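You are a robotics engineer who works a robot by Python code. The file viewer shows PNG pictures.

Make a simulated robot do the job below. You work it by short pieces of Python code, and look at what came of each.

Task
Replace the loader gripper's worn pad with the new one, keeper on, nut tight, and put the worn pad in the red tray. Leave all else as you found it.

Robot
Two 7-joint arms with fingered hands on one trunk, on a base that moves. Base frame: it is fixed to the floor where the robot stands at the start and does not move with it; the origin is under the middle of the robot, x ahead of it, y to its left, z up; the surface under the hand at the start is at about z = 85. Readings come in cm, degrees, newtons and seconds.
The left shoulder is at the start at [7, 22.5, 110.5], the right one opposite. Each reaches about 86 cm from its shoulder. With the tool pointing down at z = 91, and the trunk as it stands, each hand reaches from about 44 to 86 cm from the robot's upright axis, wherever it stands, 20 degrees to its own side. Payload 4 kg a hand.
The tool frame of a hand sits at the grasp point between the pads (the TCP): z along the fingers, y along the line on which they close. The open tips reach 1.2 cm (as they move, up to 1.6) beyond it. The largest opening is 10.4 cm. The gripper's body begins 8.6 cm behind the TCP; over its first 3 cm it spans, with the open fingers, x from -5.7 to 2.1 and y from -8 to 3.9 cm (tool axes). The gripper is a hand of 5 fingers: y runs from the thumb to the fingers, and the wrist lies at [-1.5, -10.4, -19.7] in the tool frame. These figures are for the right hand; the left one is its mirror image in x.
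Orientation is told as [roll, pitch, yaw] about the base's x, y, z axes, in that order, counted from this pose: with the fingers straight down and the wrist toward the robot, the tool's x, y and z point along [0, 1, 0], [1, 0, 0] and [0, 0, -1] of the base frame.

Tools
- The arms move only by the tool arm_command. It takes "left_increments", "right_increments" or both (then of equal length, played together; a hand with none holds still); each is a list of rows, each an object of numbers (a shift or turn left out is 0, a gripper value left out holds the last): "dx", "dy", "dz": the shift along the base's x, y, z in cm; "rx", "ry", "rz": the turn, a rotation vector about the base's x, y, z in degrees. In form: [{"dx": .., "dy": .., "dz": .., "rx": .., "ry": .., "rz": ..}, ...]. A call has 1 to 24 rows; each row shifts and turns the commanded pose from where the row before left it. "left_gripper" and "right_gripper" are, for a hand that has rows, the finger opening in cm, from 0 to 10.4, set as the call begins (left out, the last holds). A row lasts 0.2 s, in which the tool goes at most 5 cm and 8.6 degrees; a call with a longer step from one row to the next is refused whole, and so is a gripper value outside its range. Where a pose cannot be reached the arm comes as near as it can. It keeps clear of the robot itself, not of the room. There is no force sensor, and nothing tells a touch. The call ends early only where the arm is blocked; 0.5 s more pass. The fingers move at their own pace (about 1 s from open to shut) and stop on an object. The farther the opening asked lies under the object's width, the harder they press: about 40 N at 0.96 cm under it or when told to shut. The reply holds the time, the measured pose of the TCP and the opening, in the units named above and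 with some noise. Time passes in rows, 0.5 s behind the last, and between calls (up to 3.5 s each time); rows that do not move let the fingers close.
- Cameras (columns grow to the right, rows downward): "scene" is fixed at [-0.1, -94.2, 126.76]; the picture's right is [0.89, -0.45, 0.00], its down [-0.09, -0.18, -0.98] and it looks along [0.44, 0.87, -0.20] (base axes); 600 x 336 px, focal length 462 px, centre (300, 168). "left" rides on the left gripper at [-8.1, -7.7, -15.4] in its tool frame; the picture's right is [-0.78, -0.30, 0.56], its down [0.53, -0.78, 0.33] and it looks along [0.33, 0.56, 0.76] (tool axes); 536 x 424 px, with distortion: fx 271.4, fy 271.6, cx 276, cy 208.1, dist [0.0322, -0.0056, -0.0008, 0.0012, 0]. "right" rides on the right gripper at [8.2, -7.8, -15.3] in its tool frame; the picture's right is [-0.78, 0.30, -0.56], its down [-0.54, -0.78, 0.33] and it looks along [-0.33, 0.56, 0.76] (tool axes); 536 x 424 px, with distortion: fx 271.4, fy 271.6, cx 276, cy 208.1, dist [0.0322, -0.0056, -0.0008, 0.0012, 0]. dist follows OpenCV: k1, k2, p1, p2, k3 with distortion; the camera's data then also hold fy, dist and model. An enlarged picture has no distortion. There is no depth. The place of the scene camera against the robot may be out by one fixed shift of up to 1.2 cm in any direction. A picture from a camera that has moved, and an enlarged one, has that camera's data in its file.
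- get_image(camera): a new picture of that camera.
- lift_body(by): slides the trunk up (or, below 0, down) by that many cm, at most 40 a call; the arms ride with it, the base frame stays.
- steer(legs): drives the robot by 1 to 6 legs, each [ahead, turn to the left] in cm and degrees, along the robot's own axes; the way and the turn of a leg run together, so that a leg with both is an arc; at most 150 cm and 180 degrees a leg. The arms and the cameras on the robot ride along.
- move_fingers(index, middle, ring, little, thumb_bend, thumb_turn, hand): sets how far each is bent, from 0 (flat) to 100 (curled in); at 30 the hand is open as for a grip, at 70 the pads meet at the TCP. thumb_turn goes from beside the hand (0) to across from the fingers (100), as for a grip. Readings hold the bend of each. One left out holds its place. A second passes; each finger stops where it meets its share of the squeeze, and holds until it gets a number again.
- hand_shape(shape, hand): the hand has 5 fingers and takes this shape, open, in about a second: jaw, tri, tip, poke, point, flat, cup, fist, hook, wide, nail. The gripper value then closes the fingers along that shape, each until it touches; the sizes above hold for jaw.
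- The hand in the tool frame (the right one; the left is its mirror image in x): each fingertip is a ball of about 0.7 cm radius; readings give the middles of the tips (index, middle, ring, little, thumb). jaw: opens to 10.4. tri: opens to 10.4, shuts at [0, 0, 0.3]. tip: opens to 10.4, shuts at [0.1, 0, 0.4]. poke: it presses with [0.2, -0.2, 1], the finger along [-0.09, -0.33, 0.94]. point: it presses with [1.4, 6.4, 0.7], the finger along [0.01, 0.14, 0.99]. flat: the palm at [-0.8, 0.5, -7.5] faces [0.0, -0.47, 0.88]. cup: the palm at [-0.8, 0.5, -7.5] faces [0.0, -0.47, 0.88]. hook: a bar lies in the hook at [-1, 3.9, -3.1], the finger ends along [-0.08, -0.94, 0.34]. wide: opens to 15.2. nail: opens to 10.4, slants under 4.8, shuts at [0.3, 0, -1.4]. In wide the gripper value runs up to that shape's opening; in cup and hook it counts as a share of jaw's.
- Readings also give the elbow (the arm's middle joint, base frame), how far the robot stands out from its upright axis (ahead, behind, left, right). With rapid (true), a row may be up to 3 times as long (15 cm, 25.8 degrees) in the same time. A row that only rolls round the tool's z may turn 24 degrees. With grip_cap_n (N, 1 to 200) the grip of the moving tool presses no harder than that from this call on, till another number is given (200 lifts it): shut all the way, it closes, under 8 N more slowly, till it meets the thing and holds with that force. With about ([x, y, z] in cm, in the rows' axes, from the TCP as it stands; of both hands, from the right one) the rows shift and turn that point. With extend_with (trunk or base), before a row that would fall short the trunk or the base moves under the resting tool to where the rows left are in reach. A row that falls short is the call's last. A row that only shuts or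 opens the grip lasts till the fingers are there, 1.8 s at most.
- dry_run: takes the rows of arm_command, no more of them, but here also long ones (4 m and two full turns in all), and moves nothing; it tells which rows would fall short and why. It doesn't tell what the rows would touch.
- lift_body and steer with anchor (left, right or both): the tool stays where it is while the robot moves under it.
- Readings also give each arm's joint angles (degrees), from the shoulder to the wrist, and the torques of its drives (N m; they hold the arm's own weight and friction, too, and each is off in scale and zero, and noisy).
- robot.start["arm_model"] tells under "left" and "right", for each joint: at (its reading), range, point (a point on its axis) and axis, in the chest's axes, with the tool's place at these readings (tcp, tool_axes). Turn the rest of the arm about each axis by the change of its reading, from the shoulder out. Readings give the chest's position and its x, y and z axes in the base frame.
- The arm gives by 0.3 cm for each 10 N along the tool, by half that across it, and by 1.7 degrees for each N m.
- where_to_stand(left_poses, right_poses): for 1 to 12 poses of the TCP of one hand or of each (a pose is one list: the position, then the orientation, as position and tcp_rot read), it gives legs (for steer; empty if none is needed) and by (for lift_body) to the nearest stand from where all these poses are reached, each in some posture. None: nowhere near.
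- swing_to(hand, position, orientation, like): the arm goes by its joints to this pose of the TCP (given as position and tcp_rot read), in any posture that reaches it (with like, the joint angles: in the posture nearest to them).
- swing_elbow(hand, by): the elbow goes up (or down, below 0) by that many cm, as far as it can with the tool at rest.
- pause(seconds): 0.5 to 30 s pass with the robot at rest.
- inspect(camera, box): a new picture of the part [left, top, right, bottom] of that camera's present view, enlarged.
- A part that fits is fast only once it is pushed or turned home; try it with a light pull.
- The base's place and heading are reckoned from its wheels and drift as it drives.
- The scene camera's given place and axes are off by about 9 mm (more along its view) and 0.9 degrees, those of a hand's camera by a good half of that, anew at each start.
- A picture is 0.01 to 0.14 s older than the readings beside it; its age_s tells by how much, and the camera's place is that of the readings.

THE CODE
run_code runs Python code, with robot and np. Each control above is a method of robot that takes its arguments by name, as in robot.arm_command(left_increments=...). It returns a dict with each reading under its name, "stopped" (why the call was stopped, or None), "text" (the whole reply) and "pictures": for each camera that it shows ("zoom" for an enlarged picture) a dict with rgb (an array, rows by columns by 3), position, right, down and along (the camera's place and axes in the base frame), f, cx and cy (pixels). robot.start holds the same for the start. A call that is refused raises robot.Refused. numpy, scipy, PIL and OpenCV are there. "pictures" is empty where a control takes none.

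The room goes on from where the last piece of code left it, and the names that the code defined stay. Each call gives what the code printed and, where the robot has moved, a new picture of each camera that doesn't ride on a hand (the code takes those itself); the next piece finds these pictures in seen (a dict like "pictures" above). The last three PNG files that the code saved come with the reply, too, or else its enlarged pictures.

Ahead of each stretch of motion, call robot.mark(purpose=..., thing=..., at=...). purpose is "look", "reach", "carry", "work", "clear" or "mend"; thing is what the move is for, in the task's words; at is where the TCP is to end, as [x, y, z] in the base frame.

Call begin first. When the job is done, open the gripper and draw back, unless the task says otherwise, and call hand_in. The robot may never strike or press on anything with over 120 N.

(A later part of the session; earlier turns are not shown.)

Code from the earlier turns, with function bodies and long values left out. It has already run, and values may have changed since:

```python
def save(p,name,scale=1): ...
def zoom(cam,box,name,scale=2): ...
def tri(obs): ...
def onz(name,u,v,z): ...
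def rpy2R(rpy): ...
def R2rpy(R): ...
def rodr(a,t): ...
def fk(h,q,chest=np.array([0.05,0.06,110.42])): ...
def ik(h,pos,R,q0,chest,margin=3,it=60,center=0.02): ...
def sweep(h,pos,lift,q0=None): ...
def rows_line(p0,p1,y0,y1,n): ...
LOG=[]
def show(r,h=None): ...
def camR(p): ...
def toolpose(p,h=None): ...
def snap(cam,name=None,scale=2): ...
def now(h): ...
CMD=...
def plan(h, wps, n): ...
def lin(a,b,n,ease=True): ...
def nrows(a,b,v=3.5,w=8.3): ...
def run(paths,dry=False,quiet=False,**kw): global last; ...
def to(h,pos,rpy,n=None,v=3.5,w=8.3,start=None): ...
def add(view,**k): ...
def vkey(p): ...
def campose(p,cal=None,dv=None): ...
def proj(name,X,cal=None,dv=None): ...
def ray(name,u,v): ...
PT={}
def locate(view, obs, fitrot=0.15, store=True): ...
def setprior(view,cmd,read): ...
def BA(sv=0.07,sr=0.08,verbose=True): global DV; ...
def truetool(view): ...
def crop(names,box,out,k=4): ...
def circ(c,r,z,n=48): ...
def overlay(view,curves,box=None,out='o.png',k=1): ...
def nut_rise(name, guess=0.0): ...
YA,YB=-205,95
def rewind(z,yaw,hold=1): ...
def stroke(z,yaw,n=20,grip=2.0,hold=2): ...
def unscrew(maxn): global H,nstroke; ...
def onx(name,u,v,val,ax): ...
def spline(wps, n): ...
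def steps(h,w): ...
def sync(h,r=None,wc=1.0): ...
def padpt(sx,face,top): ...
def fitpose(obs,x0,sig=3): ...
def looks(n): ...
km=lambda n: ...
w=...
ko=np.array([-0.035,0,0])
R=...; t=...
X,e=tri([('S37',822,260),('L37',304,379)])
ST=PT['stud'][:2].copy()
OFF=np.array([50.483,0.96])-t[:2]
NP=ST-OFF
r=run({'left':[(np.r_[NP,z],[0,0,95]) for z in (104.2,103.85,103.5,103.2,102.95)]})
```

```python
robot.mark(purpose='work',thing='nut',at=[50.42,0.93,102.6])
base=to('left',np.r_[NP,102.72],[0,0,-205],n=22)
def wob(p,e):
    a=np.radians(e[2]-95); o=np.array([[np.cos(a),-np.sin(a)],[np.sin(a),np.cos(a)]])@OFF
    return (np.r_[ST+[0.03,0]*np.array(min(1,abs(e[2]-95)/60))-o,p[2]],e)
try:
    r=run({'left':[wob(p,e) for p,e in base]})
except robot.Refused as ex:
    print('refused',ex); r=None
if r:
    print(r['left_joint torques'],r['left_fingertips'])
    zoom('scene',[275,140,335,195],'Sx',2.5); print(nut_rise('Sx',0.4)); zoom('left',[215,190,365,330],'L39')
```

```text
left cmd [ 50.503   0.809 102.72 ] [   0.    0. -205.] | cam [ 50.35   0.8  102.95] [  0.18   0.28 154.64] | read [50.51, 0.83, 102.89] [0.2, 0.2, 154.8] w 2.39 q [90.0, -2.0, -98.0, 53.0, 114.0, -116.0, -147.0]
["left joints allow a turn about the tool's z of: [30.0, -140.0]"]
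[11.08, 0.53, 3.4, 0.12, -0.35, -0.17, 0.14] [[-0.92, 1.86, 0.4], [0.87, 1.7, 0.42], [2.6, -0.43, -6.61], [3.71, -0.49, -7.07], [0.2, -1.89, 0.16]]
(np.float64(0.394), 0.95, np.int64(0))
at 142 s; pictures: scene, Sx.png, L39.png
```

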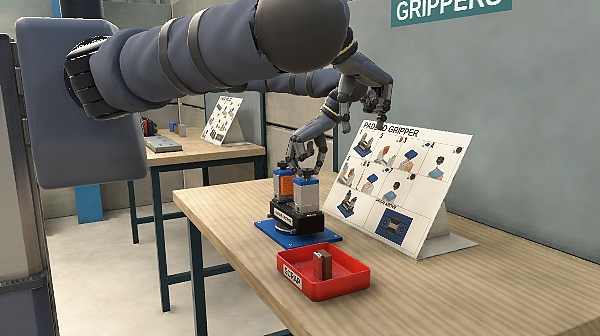

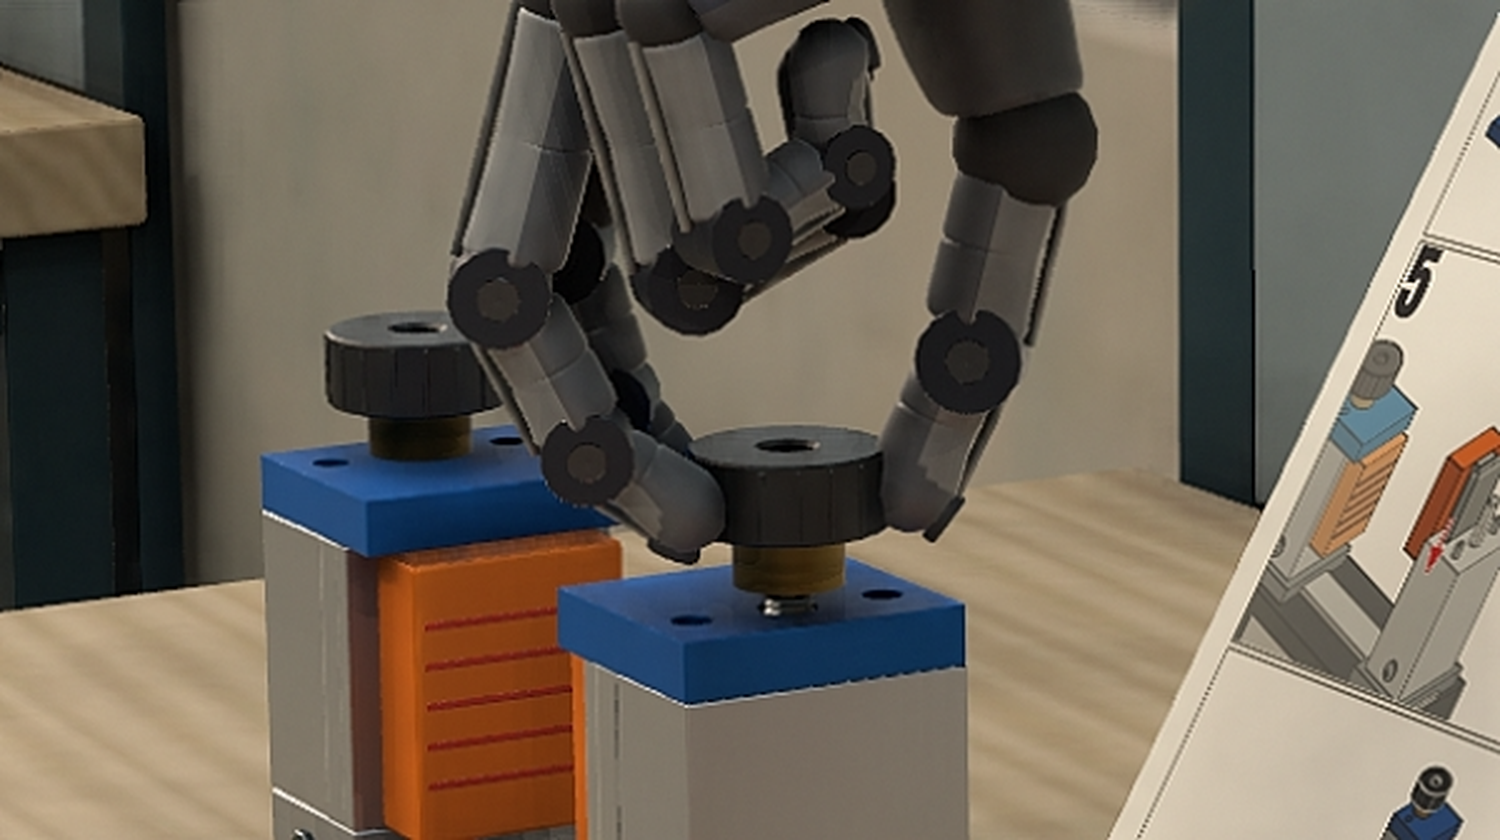

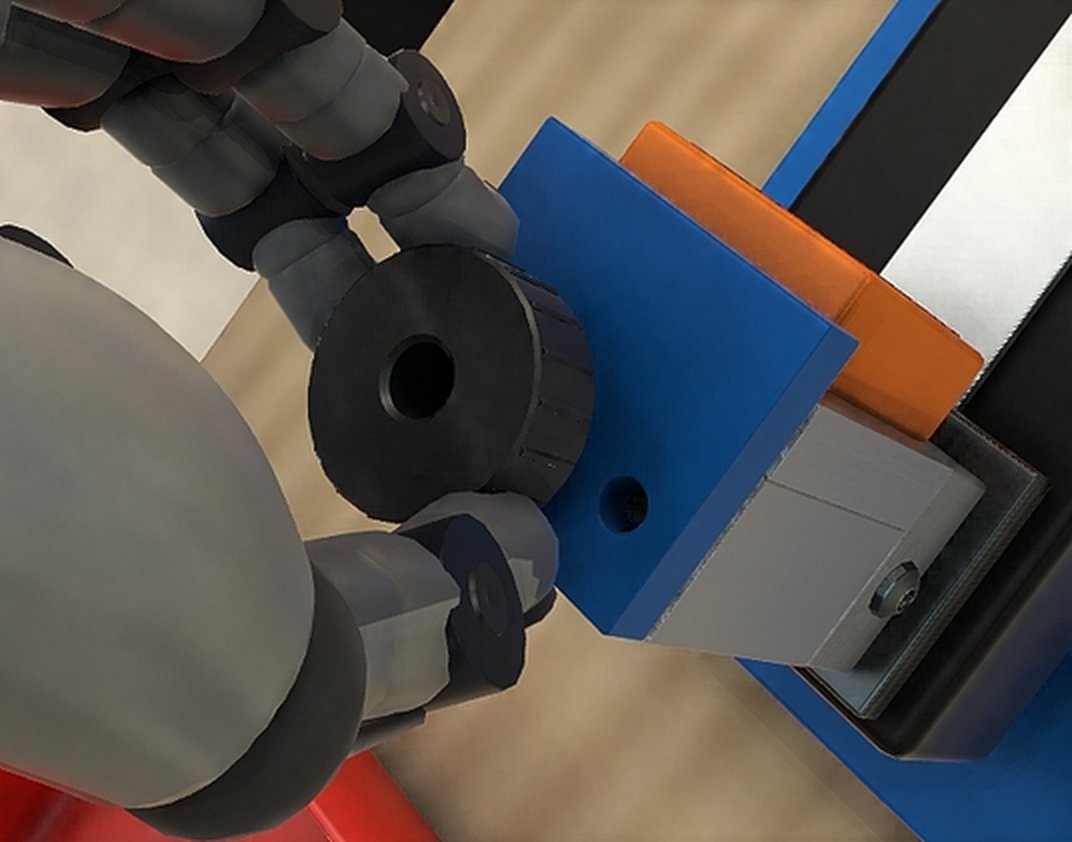

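```python
H=0.394; AX=np.array([50.44,0.92])
def screw(maxn):
    global H
    for i in range(maxn):
        r=rewind(102.6+H,YB)
        if r['stopped']: return
        sync('left',wc=1.5); CMD['left'][1]=0.5*(CMD['left'][1]+[0,0,YB])
        w=[(np.r_[AX,102.6+H],np.array([0,0,YB]))]*2
        w=w+to('left',np.r_[AX,102.6+H-0.12],[0,0,YA],n=20,start=w[-1])
        r=run({'left':w},left_gripper=2.0,grip_cap_n=25)
        if r['stopped']: return
        zoom('scene',[275,140,335,195],'Sx',2.5); h=nut_rise('Sx',H-0.1)
        print('rise',h,'expected',round(H-0.104,3),'t',r['t'],r['left_joint torques'])
        ok=abs(h[0]-(H-0.104))<0.03 and h[1]>0.5
        H=h[0]
        if not ok: return
screw(3)
zoom('left',[215,190,365,330],'L40')
```

```text
["left joints allow a turn about the tool's z of: [330.0, 0.0]"]
sync left [array([ 50.47 ,   1.012, 102.974]), array([-0.112,  0.107, 95.145])]
left cmd [ 50.44    0.92  102.874] [   0.    0. -205.] | cam [ 50.56   1.2  103.06] [  0.12  -0.06 154.35] | read [50.57, 1.13, 102.84] [0.2, -0.1, 154.4] w 2.34 q [91.0, -2.0, -98.0, 53.0, 115.0, -116.0, -148.0]
["left joints allow a turn about the tool's z of: [30.0, -140.0]"]
rise (np.float64(0.293), 0.91, np.int64(0)) expected 0.29 t 151.8 [12.33, -0.3, 5.08, 0.15, 0.15, 0.05, 0.03]
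["left joints allow a turn about the tool's z of: [330.0, 0.0]"]
sync left [array([ 50.48 ,   0.91 , 102.877]), array([ 0.278, -0.17 , 94.829])]
left cmd [ 50.44    0.92  102.773] [   0.    0. -205.] | cam [ 50.49   0.96 102.82] [ -0.05   0.02 154.62] | read [50.51, 0.87, 102.73] [0.1, 0.0, 154.8] w 2.36 q [91.0, -2.0, -98.0, 53.0, 115.0, -116.0, -147.0]
["left joints allow a turn about the tool's z of: [30.0, -140.0]"]
rise (np.float64(0.196), 0.96, np.int64(0)) expected 0.189 t 161.6 [11.73, 0.57, 4.62, 0.85, 0.36, -0.59, 0.14]
["left joints allow a turn about the tool's z of: [330.0, 0.0]"]
sync left [array([ 50.443,   0.936, 102.696]), array([-0.211,  0.105, 94.844])]
left cmd [ 50.44    0.92  102.676] [   0.    0. -205.] | cam [ 50.57   1.03 102.62] [ -0.4    0.31 154.69] | read [50.47, 1.06, 102.58] [-0.4, 0.4, 154.8] w 2.29 q [91.0, -2.0, -99.0, 53.0, 116.0, -115.0, -147.0]
["left joints allow a turn about the tool's z of: [30.0, -140.0]"]
rise (np.float64(0.09), 0.94, np.int64(0)) expected 0.092 t 171.6 [12.25, -0.88, 5.08, 0.54, 0.53, -0.18, 0.04]
at 172 s; pictures: scene, Sx.png, L40.png
```

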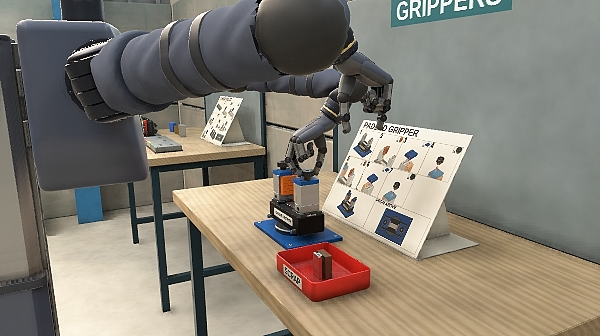

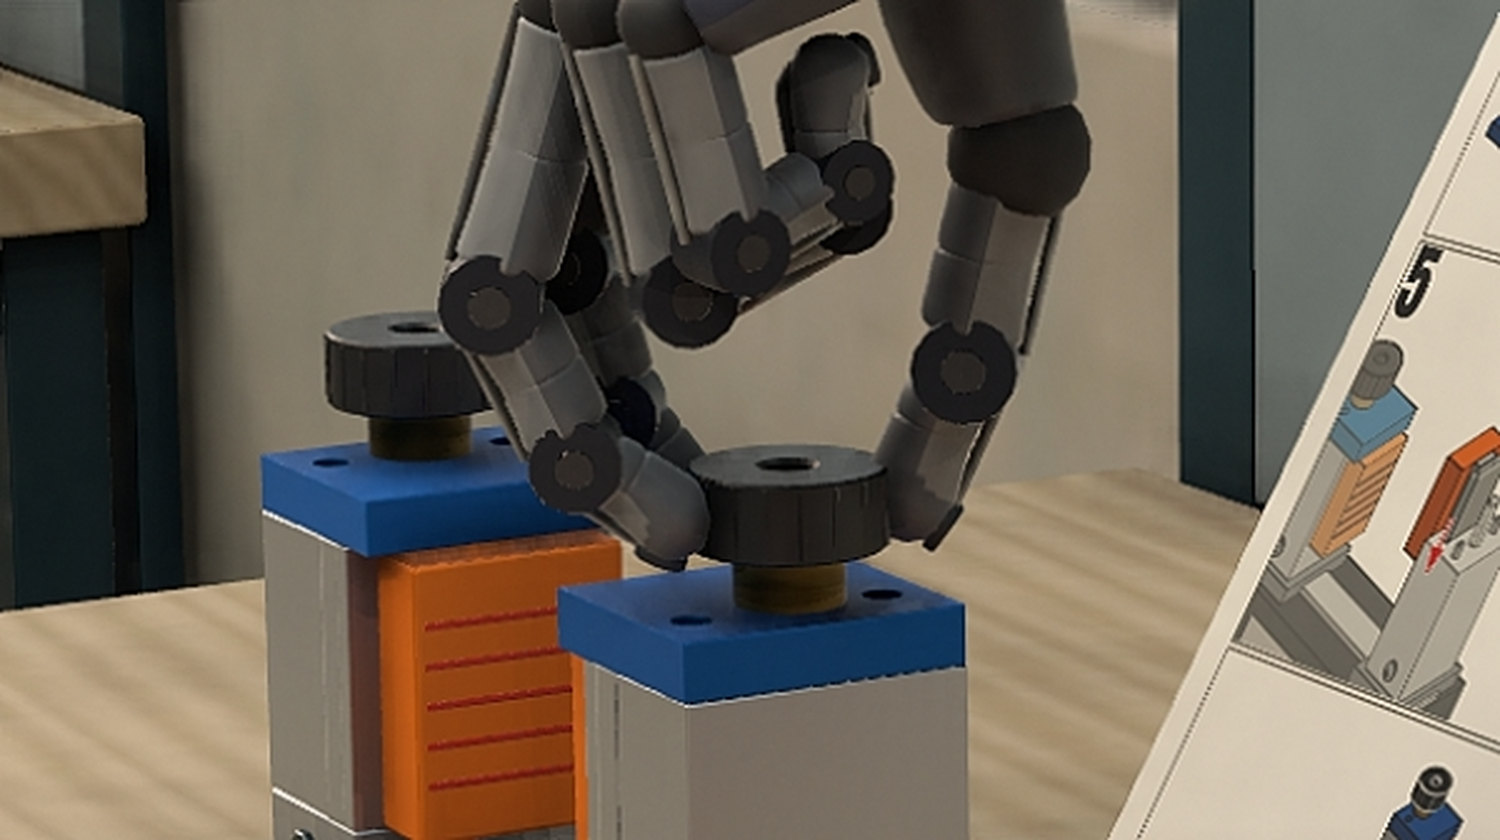

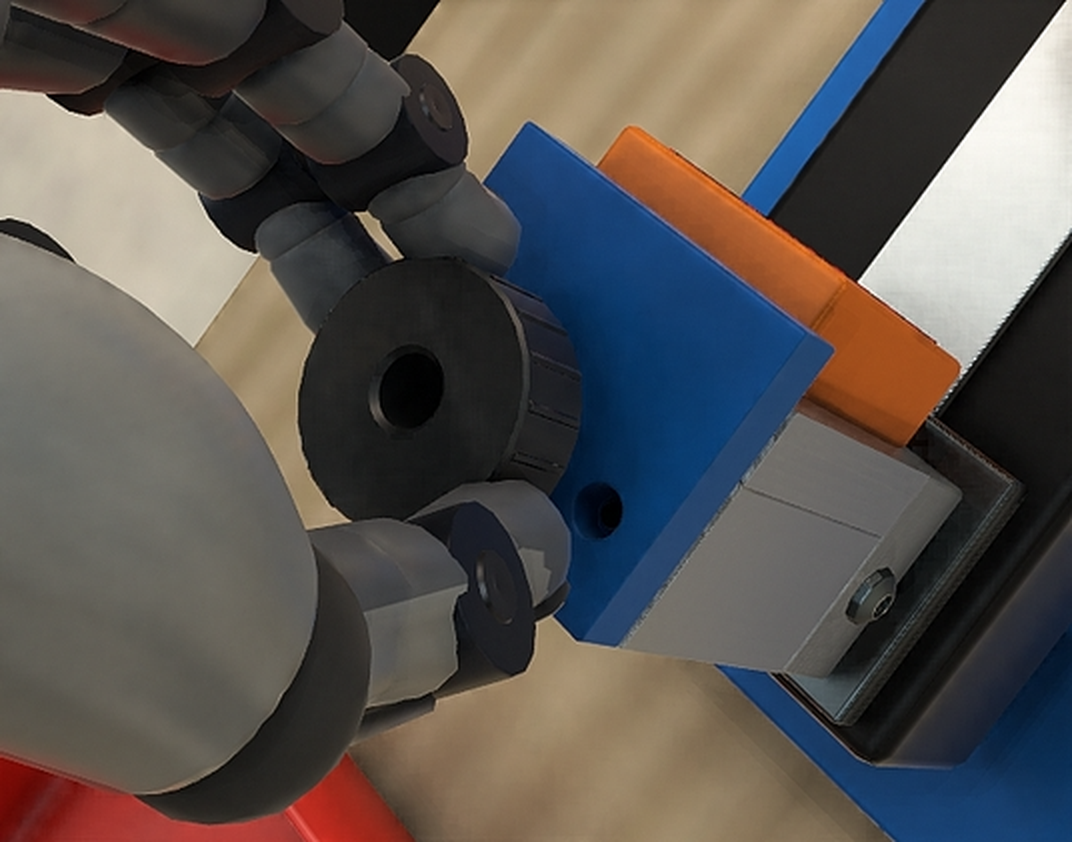

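```python
r=rewind(102.6+H,YB)
sync('left',wc=1.5); CMD['left'][1]=0.5*(CMD['left'][1]+[0,0,YB])
w=[(np.r_[AX,102.6+H],np.array([0,0,YB]))]*2
w=w+to('left',np.r_[AX,102.6],[0,0,-145],n=17,start=w[-1])
r=run({'left':w},left_gripper=2.0,grip_cap_n=200)
print(r['left_joint torques'],r['left_fingertips'])
zoom('scene',[275,140,335,195],'S41',2.5); print(nut_rise('S41',0.0)); zoom('left',[235,215,320,300],'L41')
```

```text
["left joints allow a turn about the tool's z of: [330.0, 0.0]"]
sync left [array([ 50.458,   0.974, 102.677]), array([-0.019, -0.039, 95.055])]
left cmd [ 50.44   0.92 102.6 ] [   0.    0. -145.] | cam [ 50.28   1.14 102.55] [   0.28   -0.04 -145.28] | read [50.52, 1.11, 102.47] [0.2, 0.1, -145.2] w 2.39 q [87.0, 15.0, -92.0, 67.0, 126.0, -89.0, -95.0]
["left joints allow a turn about the tool's z of: [90.0, -270.0]"]
[12.28, -0.32, 6.71, 0.63, 0.39, 0.43, 0.02] [[-0.72, 1.81, 0.33], [0.81, 1.79, 0.31], [2.49, -0.45, -6.46], [3.72, -0.52, -6.96], [-0.16, -1.87, 0.26]]
(np.float64(-0.01), 0.42, np.int64(-1))
at 182 s; pictures: scene, S41.png, L41.png
```

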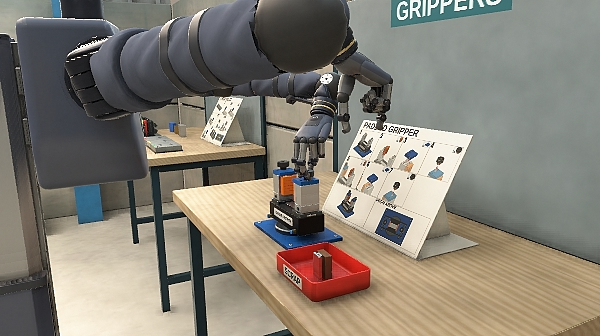

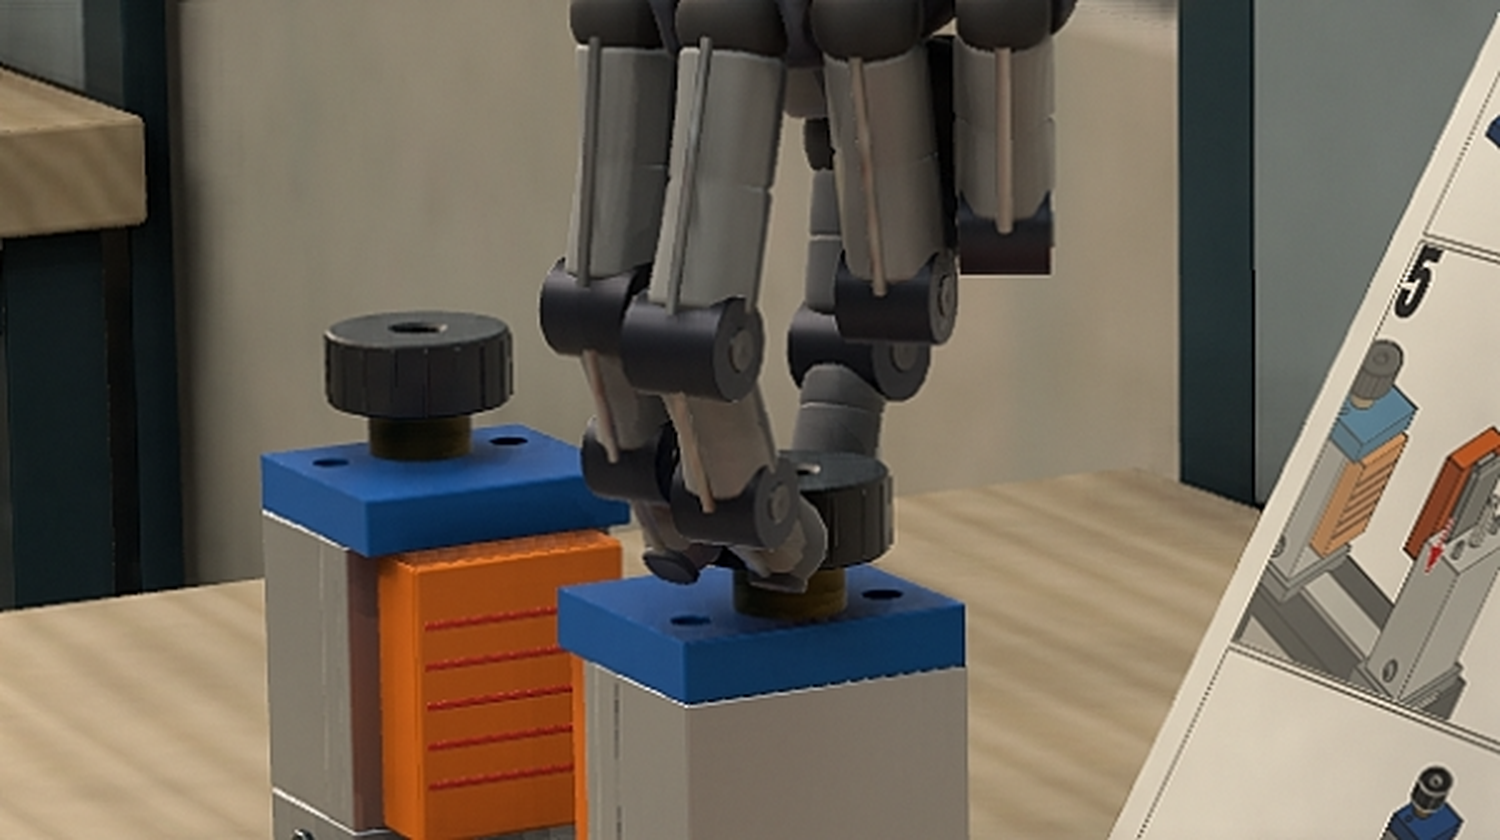

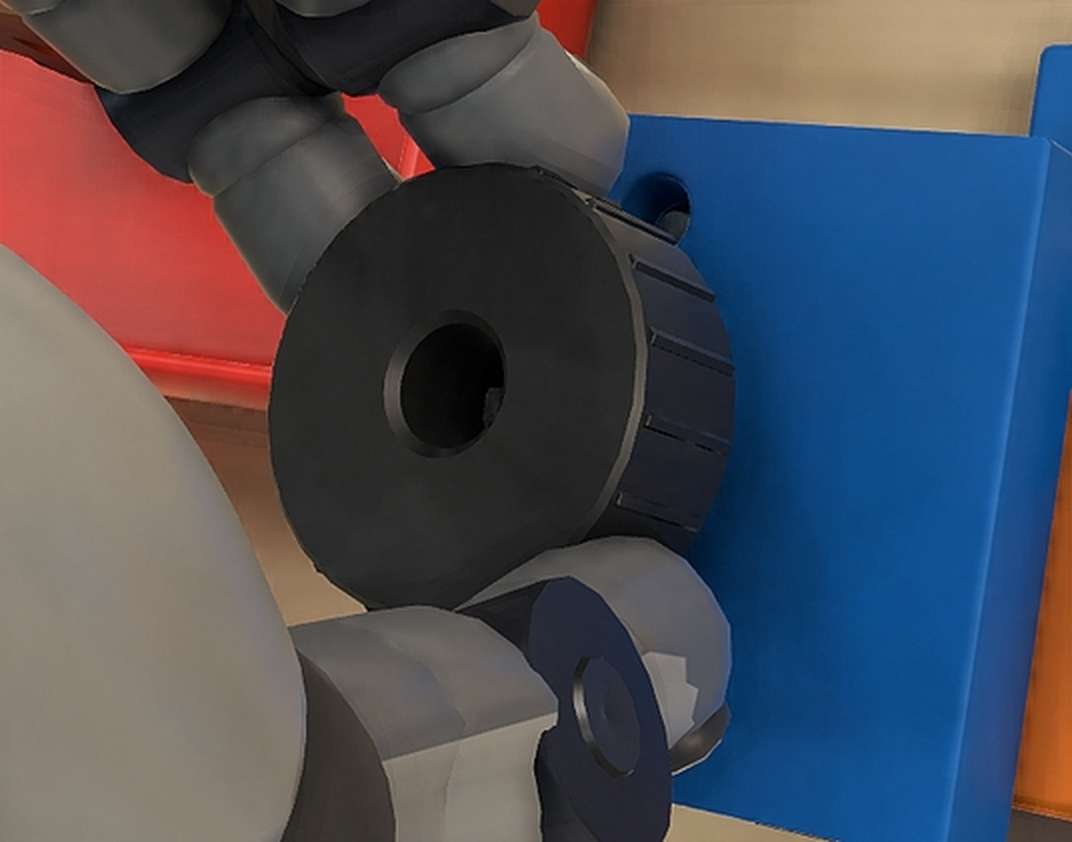

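```python
CMD['left'][0]=CMD['left'][0]+[0,0.1,0]
r=run({'left':to('left',np.r_[AX,102.6],[0,0,-175],n=6)})
print(r['left_joint torques'],r['left_fingertips'])
zoom('scene',[275,140,335,195],'S42',2.5); print(nut_rise('S42',0.0)); zoom('left',[235,215,320,300],'L42')
```

```text
left cmd [ 50.44   0.92 102.6 ] [   0.    0. -175.] | cam [ 50.52   1.17 102.46] [   0.21    0.24 -175.38] | read [50.49, 0.99, 102.36] [0.1, 0.1, -175.3] w 2.34 q [89.0, 5.0, -94.0, 56.0, 123.0, -106.0, -121.0]
["left joints allow a turn about the tool's z of: [60.0, -270.0]"]
[12.22, -1.6, 6.04, 0.87, 0.66, 0.57, -0.11] [[-0.88, 1.86, 0.27], [0.89, 1.94, 0.36], [2.49, -0.45, -6.46], [3.72, -0.52, -6.96], [0.03, -1.85, 0.3]]
(np.float64(-0.003), 0.95, np.int64(-1))
at 184 s; pictures: scene, S42.png, L42.png
```

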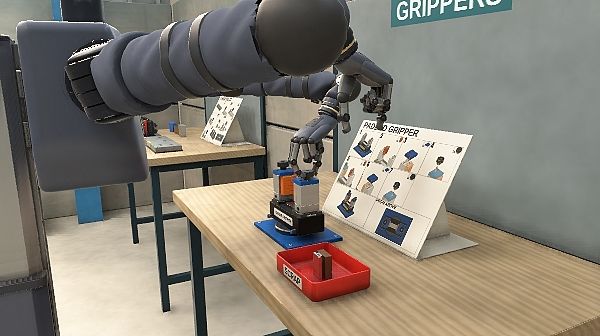

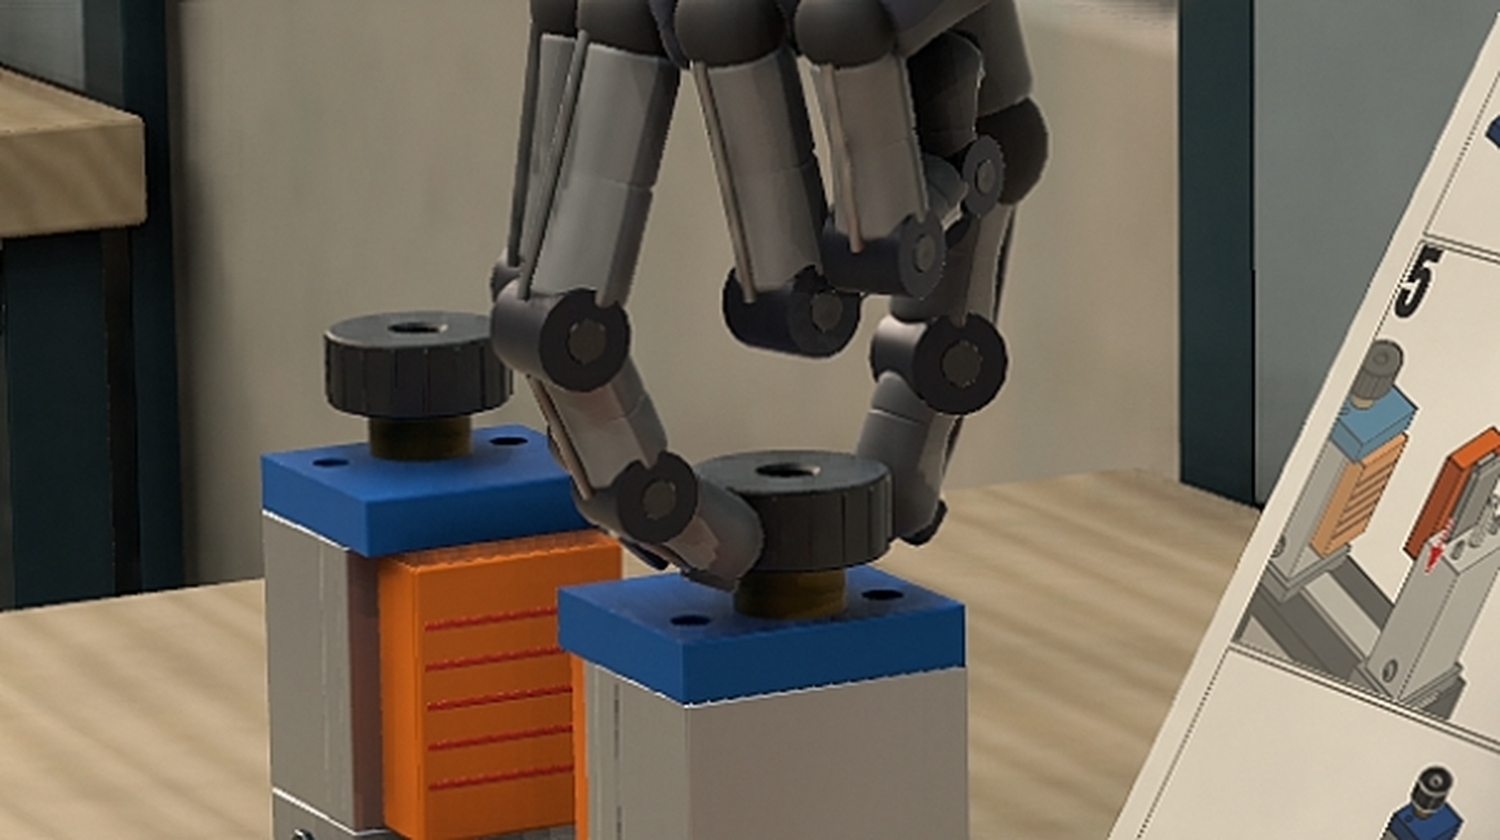

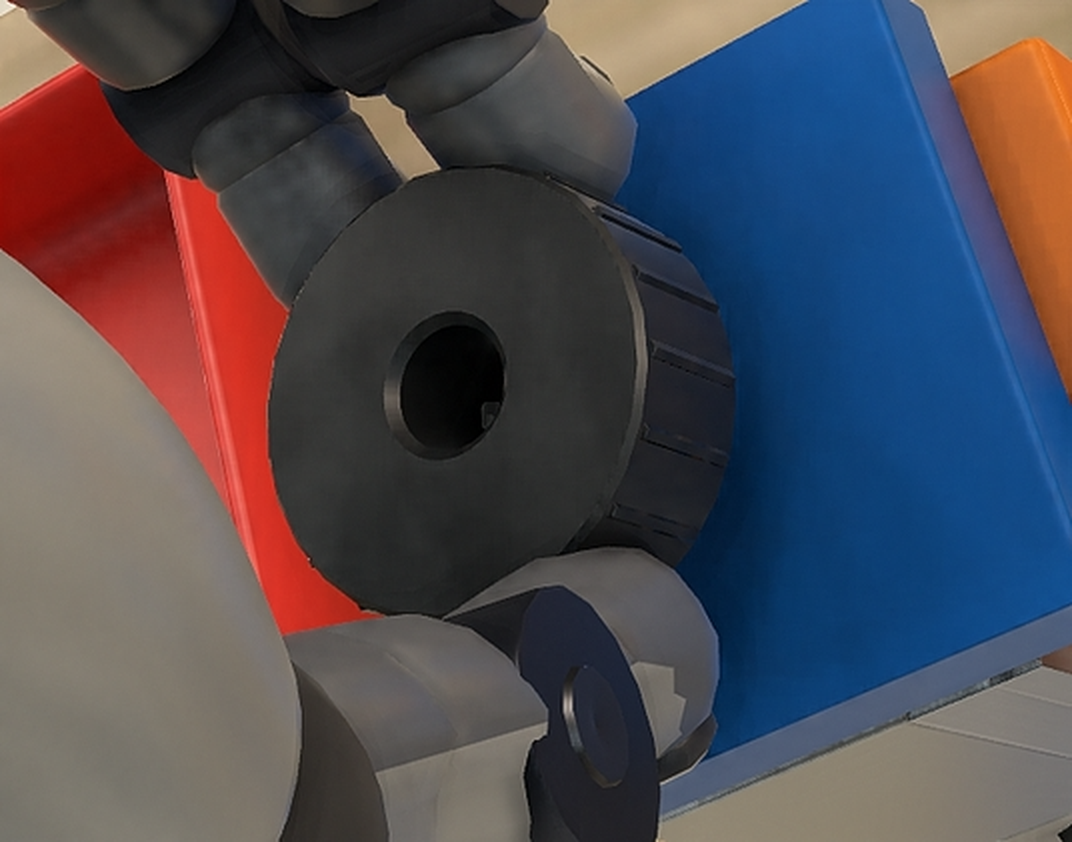

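```python
r=run({'left':to('left',np.r_[AX,102.62],[0,0,-203],n=6)})
print(r['left_joint torques'],r['left_fingertips'])
zoom('scene',[275,140,335,195],'S43',2.5); print(nut_rise('S43',0.0)); zoom('left',[235,215,320,300],'L43')
crop(['S4','S42','S43'],[660,430,900,640],'c.png',5)
```

```text
left cmd [ 50.44   0.92 102.62] [   0.    0. -203.] | cam [ 50.63   1.11 102.61] [ -0.07   0.23 156.71] | read [50.58, 1.05, 102.43] [0.0, 0.1, 156.8] w 2.34 q [90.0, -2.0, -98.0, 53.0, 115.0, -116.0, -145.0]
["left joints allow a turn about the tool's z of: [30.0, -300.0]"]
[12.47, -0.4, 5.2, 0.86, 0.48, -0.08, -0.06] [[-0.89, 1.8, 0.42], [0.89, 1.94, 0.36], [2.49, -0.45, -6.46], [3.72, -0.52, -6.96], [-0.16, -1.93, 0.28]]
(np.float64(-0.009), 0.96, np.int64(0))
at 185 s; pictures: scene, S43.png, L43.png, c.png
```

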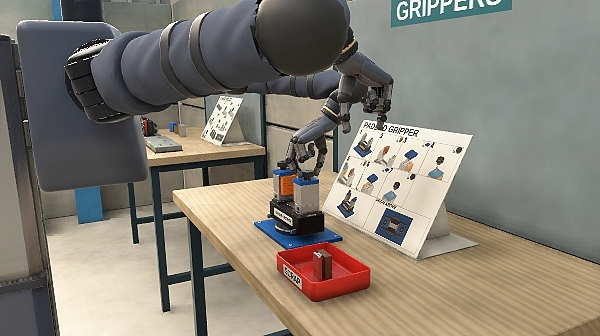

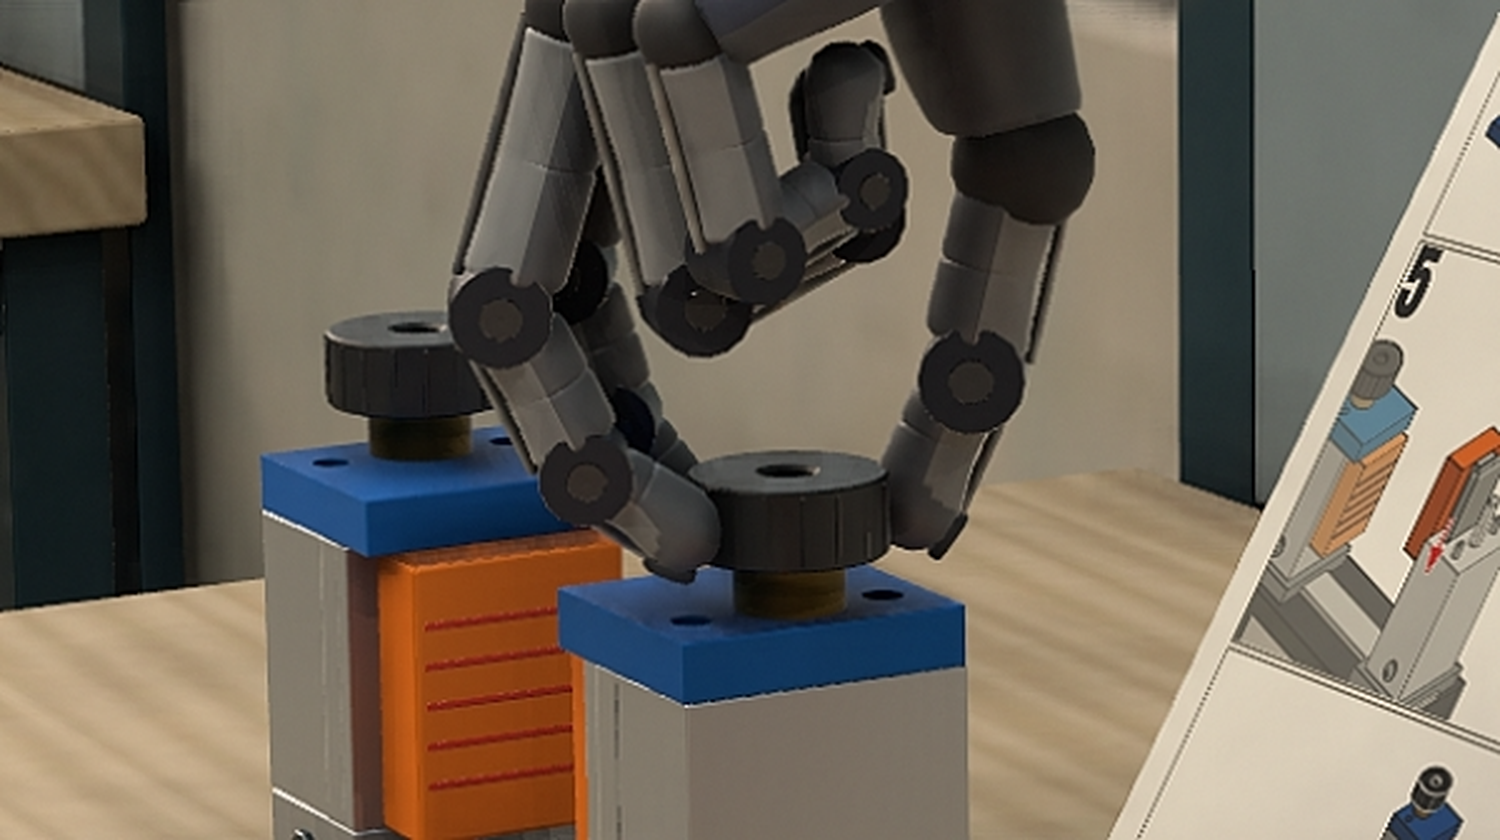

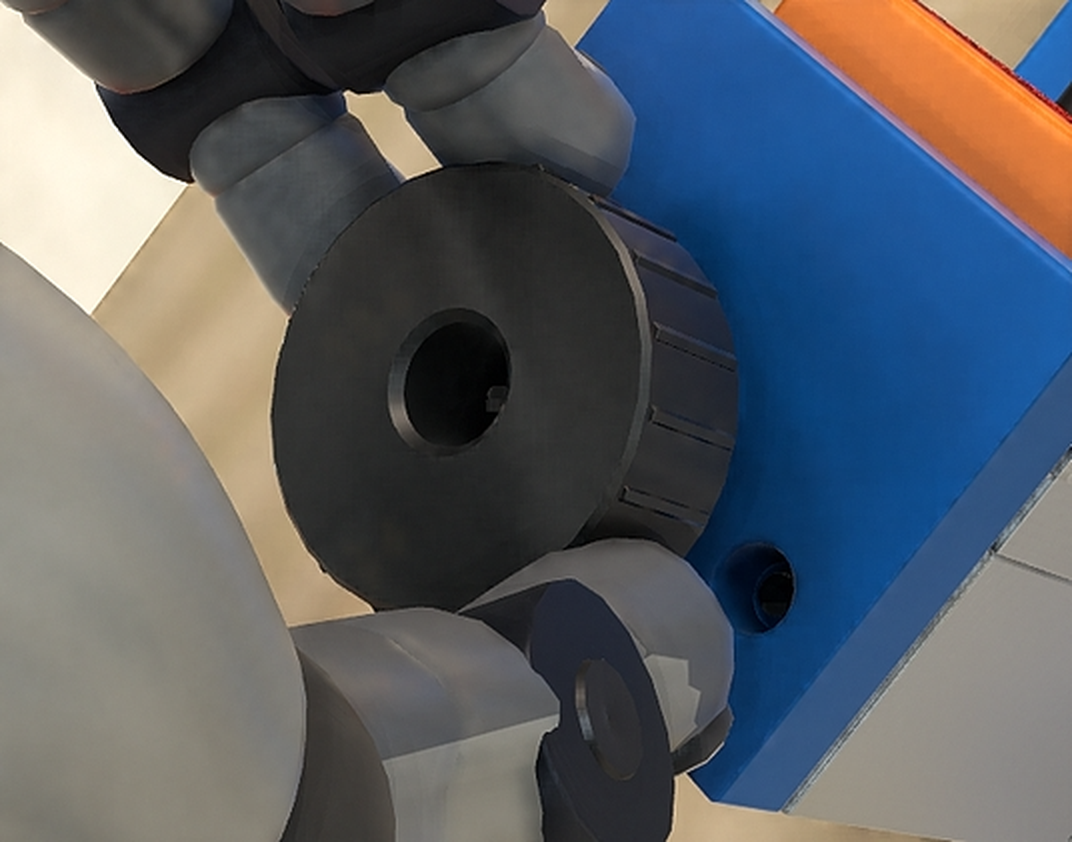

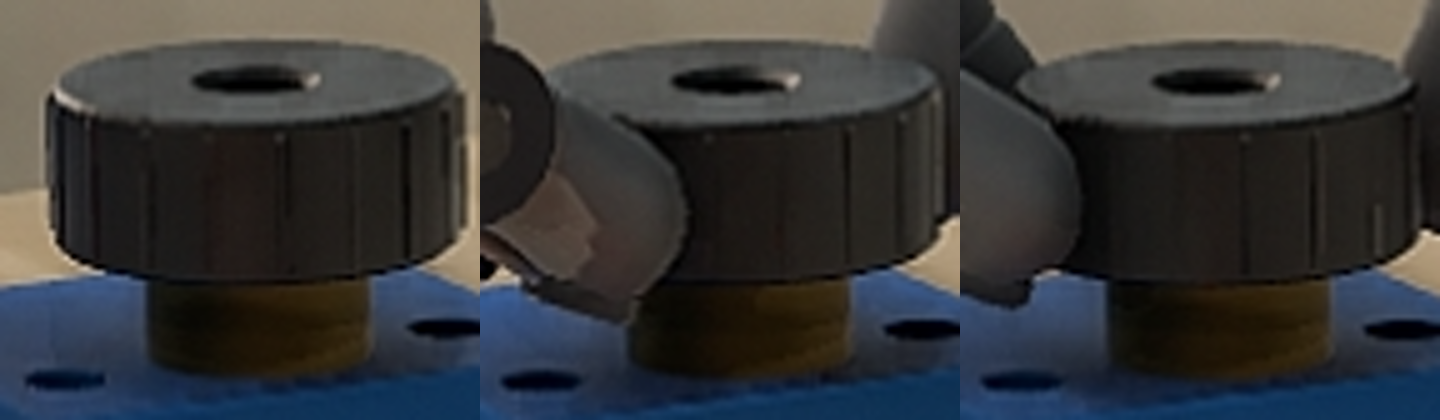

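```python
w=[tuple(CMD['left'])]+to('left',np.r_[AX,102.68],[0,0,-120],n=6)
r=run({'left':w},left_gripper=4.8)
q0=np.array(r['left_joint torques']); print(q0)
sync('left',wc=1.5)
zoom('left',[235,215,320,300],'T0')
r=run({'left':[(np.r_[AX,102.62],np.array([0,0,-120]))]*3},left_gripper=1.8)
print(r['left_joint torques'],r['left_fingertips']); zoom('left',[235,215,320,300],'T1')
r=run({'left':to('left',np.r_[AX,102.62],[0,0,-133],n=3)})
print(r['left_joint torques'],r['left_fingertips']); zoom('left',[235,215,320,300],'T2')
```

```text
left cmd [ 50.44   0.92 102.68] [   0.    0. -120.] | cam [ 50.51   0.87 102.52] [  -0.07    0.19 -120.47] | read [50.48, 0.72, 102.5] [0.0, 0.2, -120.4] w 4.88 q [89.0, 23.0, -94.0, 79.0, 124.0, -71.0, -72.0]
["left joints allow a turn about the tool's z of: [110.0, -220.0]"]
[11.48  0.59  6.76  1.04  0.35  0.2   0.15]
sync left [array([ 50.471,   0.848, 102.582]), array([  -0.033,    0.194, -120.433])]
left cmd [ 50.44   0.92 102.62] [   0.    0. -120.] | cam [ 50.42   1.04 102.59] [  -0.07    0.19 -120.03] | read [50.48, 0.91, 102.52] [-0.1, 0.1, -119.9] w 2.61 q [89.0, 23.0, -94.0, 79.0, 124.0, -71.0, -71.0]
["left joints allow a turn about the tool's z of: [110.0, -220.0]"]
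[11.59, -0.31, 7.17, 1.06, 0.8, 0.24, 0.21] [[-0.93, 1.77, 0.3], [0.97, 1.63, 0.24], [2.45, -0.73, -5.81], [3.64, -0.78, -6.38], [0.05, -1.87, 0.17]]
left cmd [ 50.44   0.92 102.62] [   0.    0. -133.] | cam [ 50.46   0.8  102.56] [   0.04   -0.32 -132.58] | read [50.53, 0.78, 102.37] [0.0, -0.3, -132.4] w 2.21 q [88.0, 19.0, -92.0, 73.0, 126.0, -80.0, -83.0]
["left joints allow a turn about the tool's z of: [100.0, -230.0]"]
[11.48, -0.6, 6.41, 1.83, 0.99, -0.63, 0.2] [[-1.01, 1.86, 0.45], [0.92, 1.64, 0.3], [2.43, -0.47, -6.5], [3.7, -0.63, -7.03], [-0.23, -2.03, 0.31]]
at 190 s; pictures: scene, T0.png, T1.png, T2.png
```

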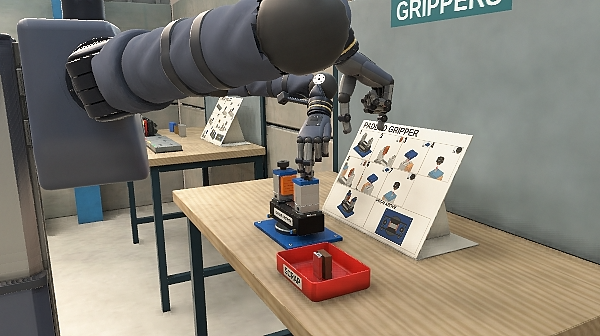

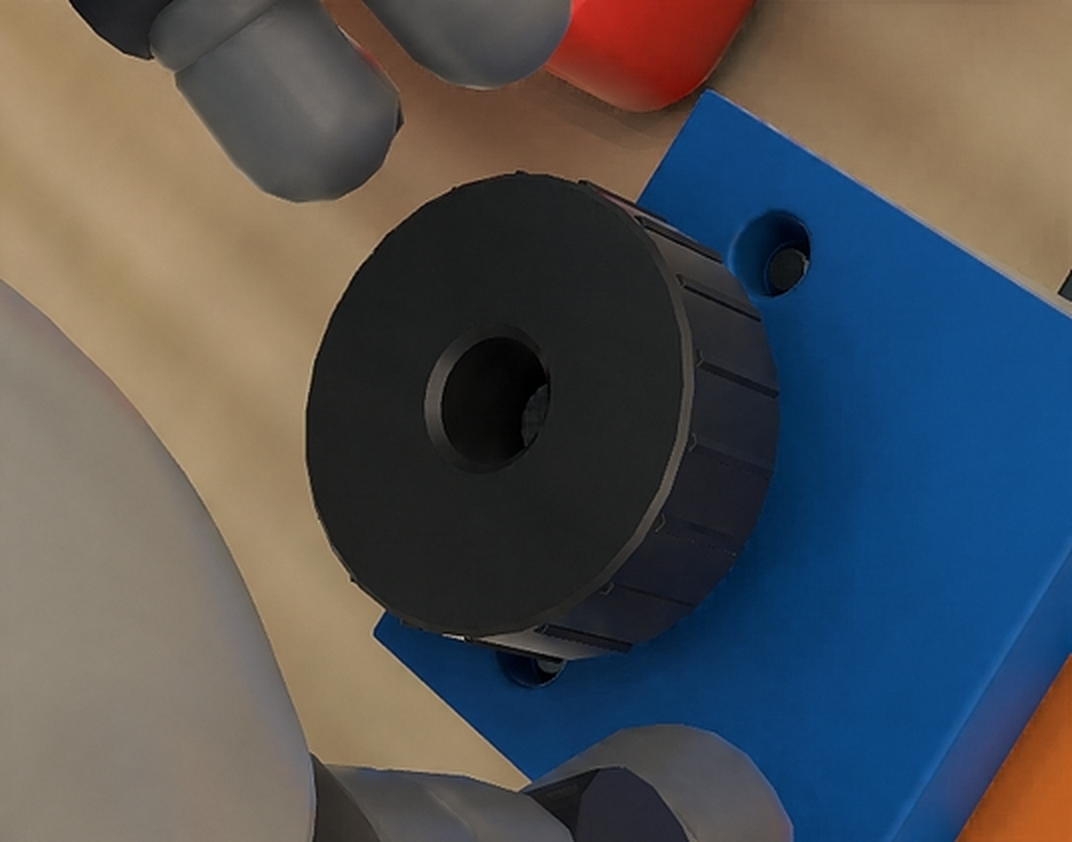

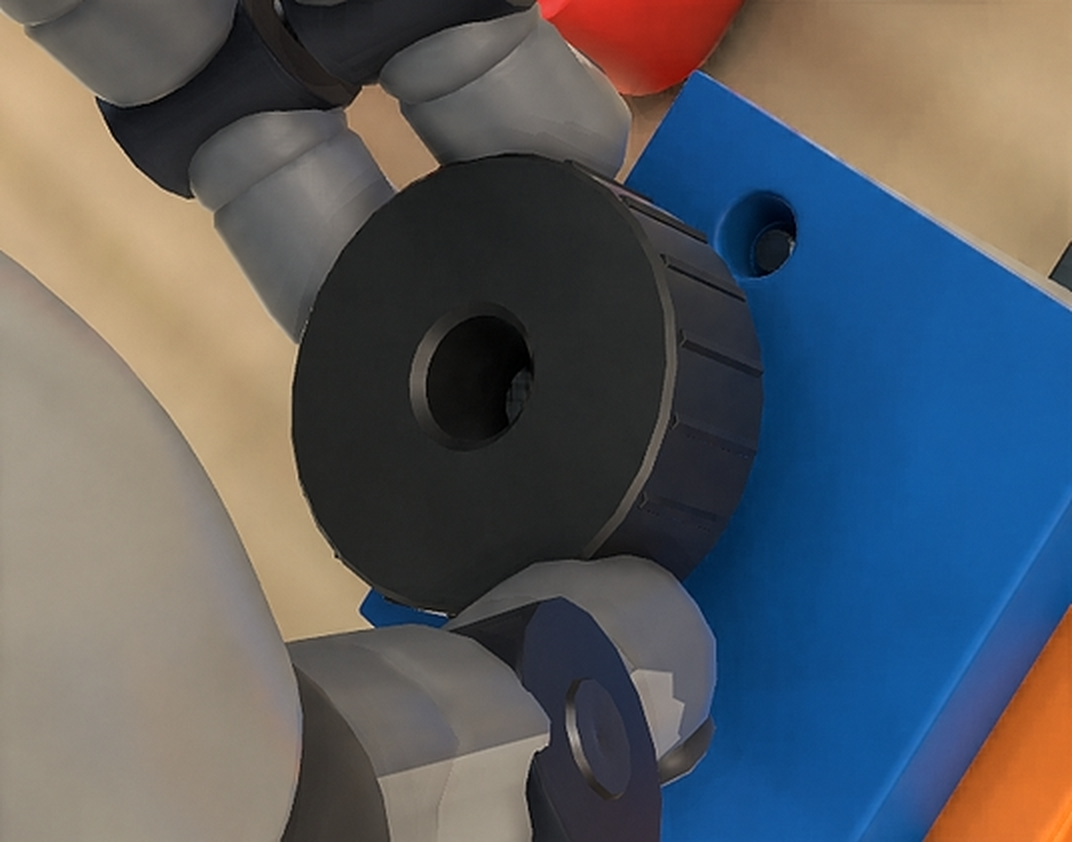

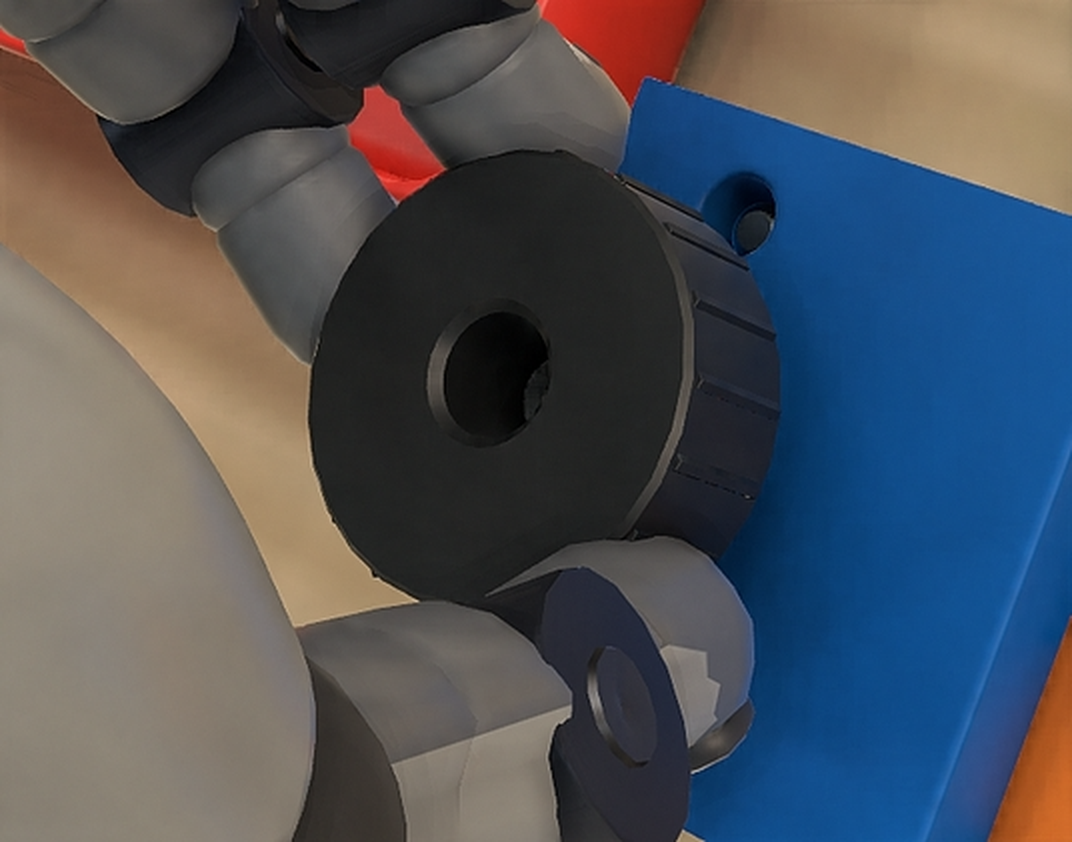

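```python
r=run({'left':to('left',np.r_[AX,102.62],[0,0,-146],n=3)})
print(r['left_joint torques'],r['left_fingertips']); zoom('left',[235,215,320,300],'T3')
zoom('scene',[275,140,335,195],'S44',2.5)
```

```text
left cmd [ 50.44   0.92 102.62] [   0.    0. -146.] | cam [ 50.44   0.92 102.71] [   0.23   -0.16 -145.7 ] | read [50.48, 0.73, 102.37] [0.1, -0.1, -145.5] w 2.21 q [88.0, 14.0, -92.0, 67.0, 126.0, -89.0, -95.0]
["left joints allow a turn about the tool's z of: [90.0, -250.0]"]
[11.59, -0.02, 5.41, 1.47, 0.59, -0.83, 0.12] [[-0.78, 1.88, 0.42], [0.94, 1.58, 0.27], [2.49, -0.41, -6.59], [3.7, -0.58, -7.14], [-0.23, -2.03, 0.31]]
at 191 s; pictures: scene, T3.png, S44.png
```

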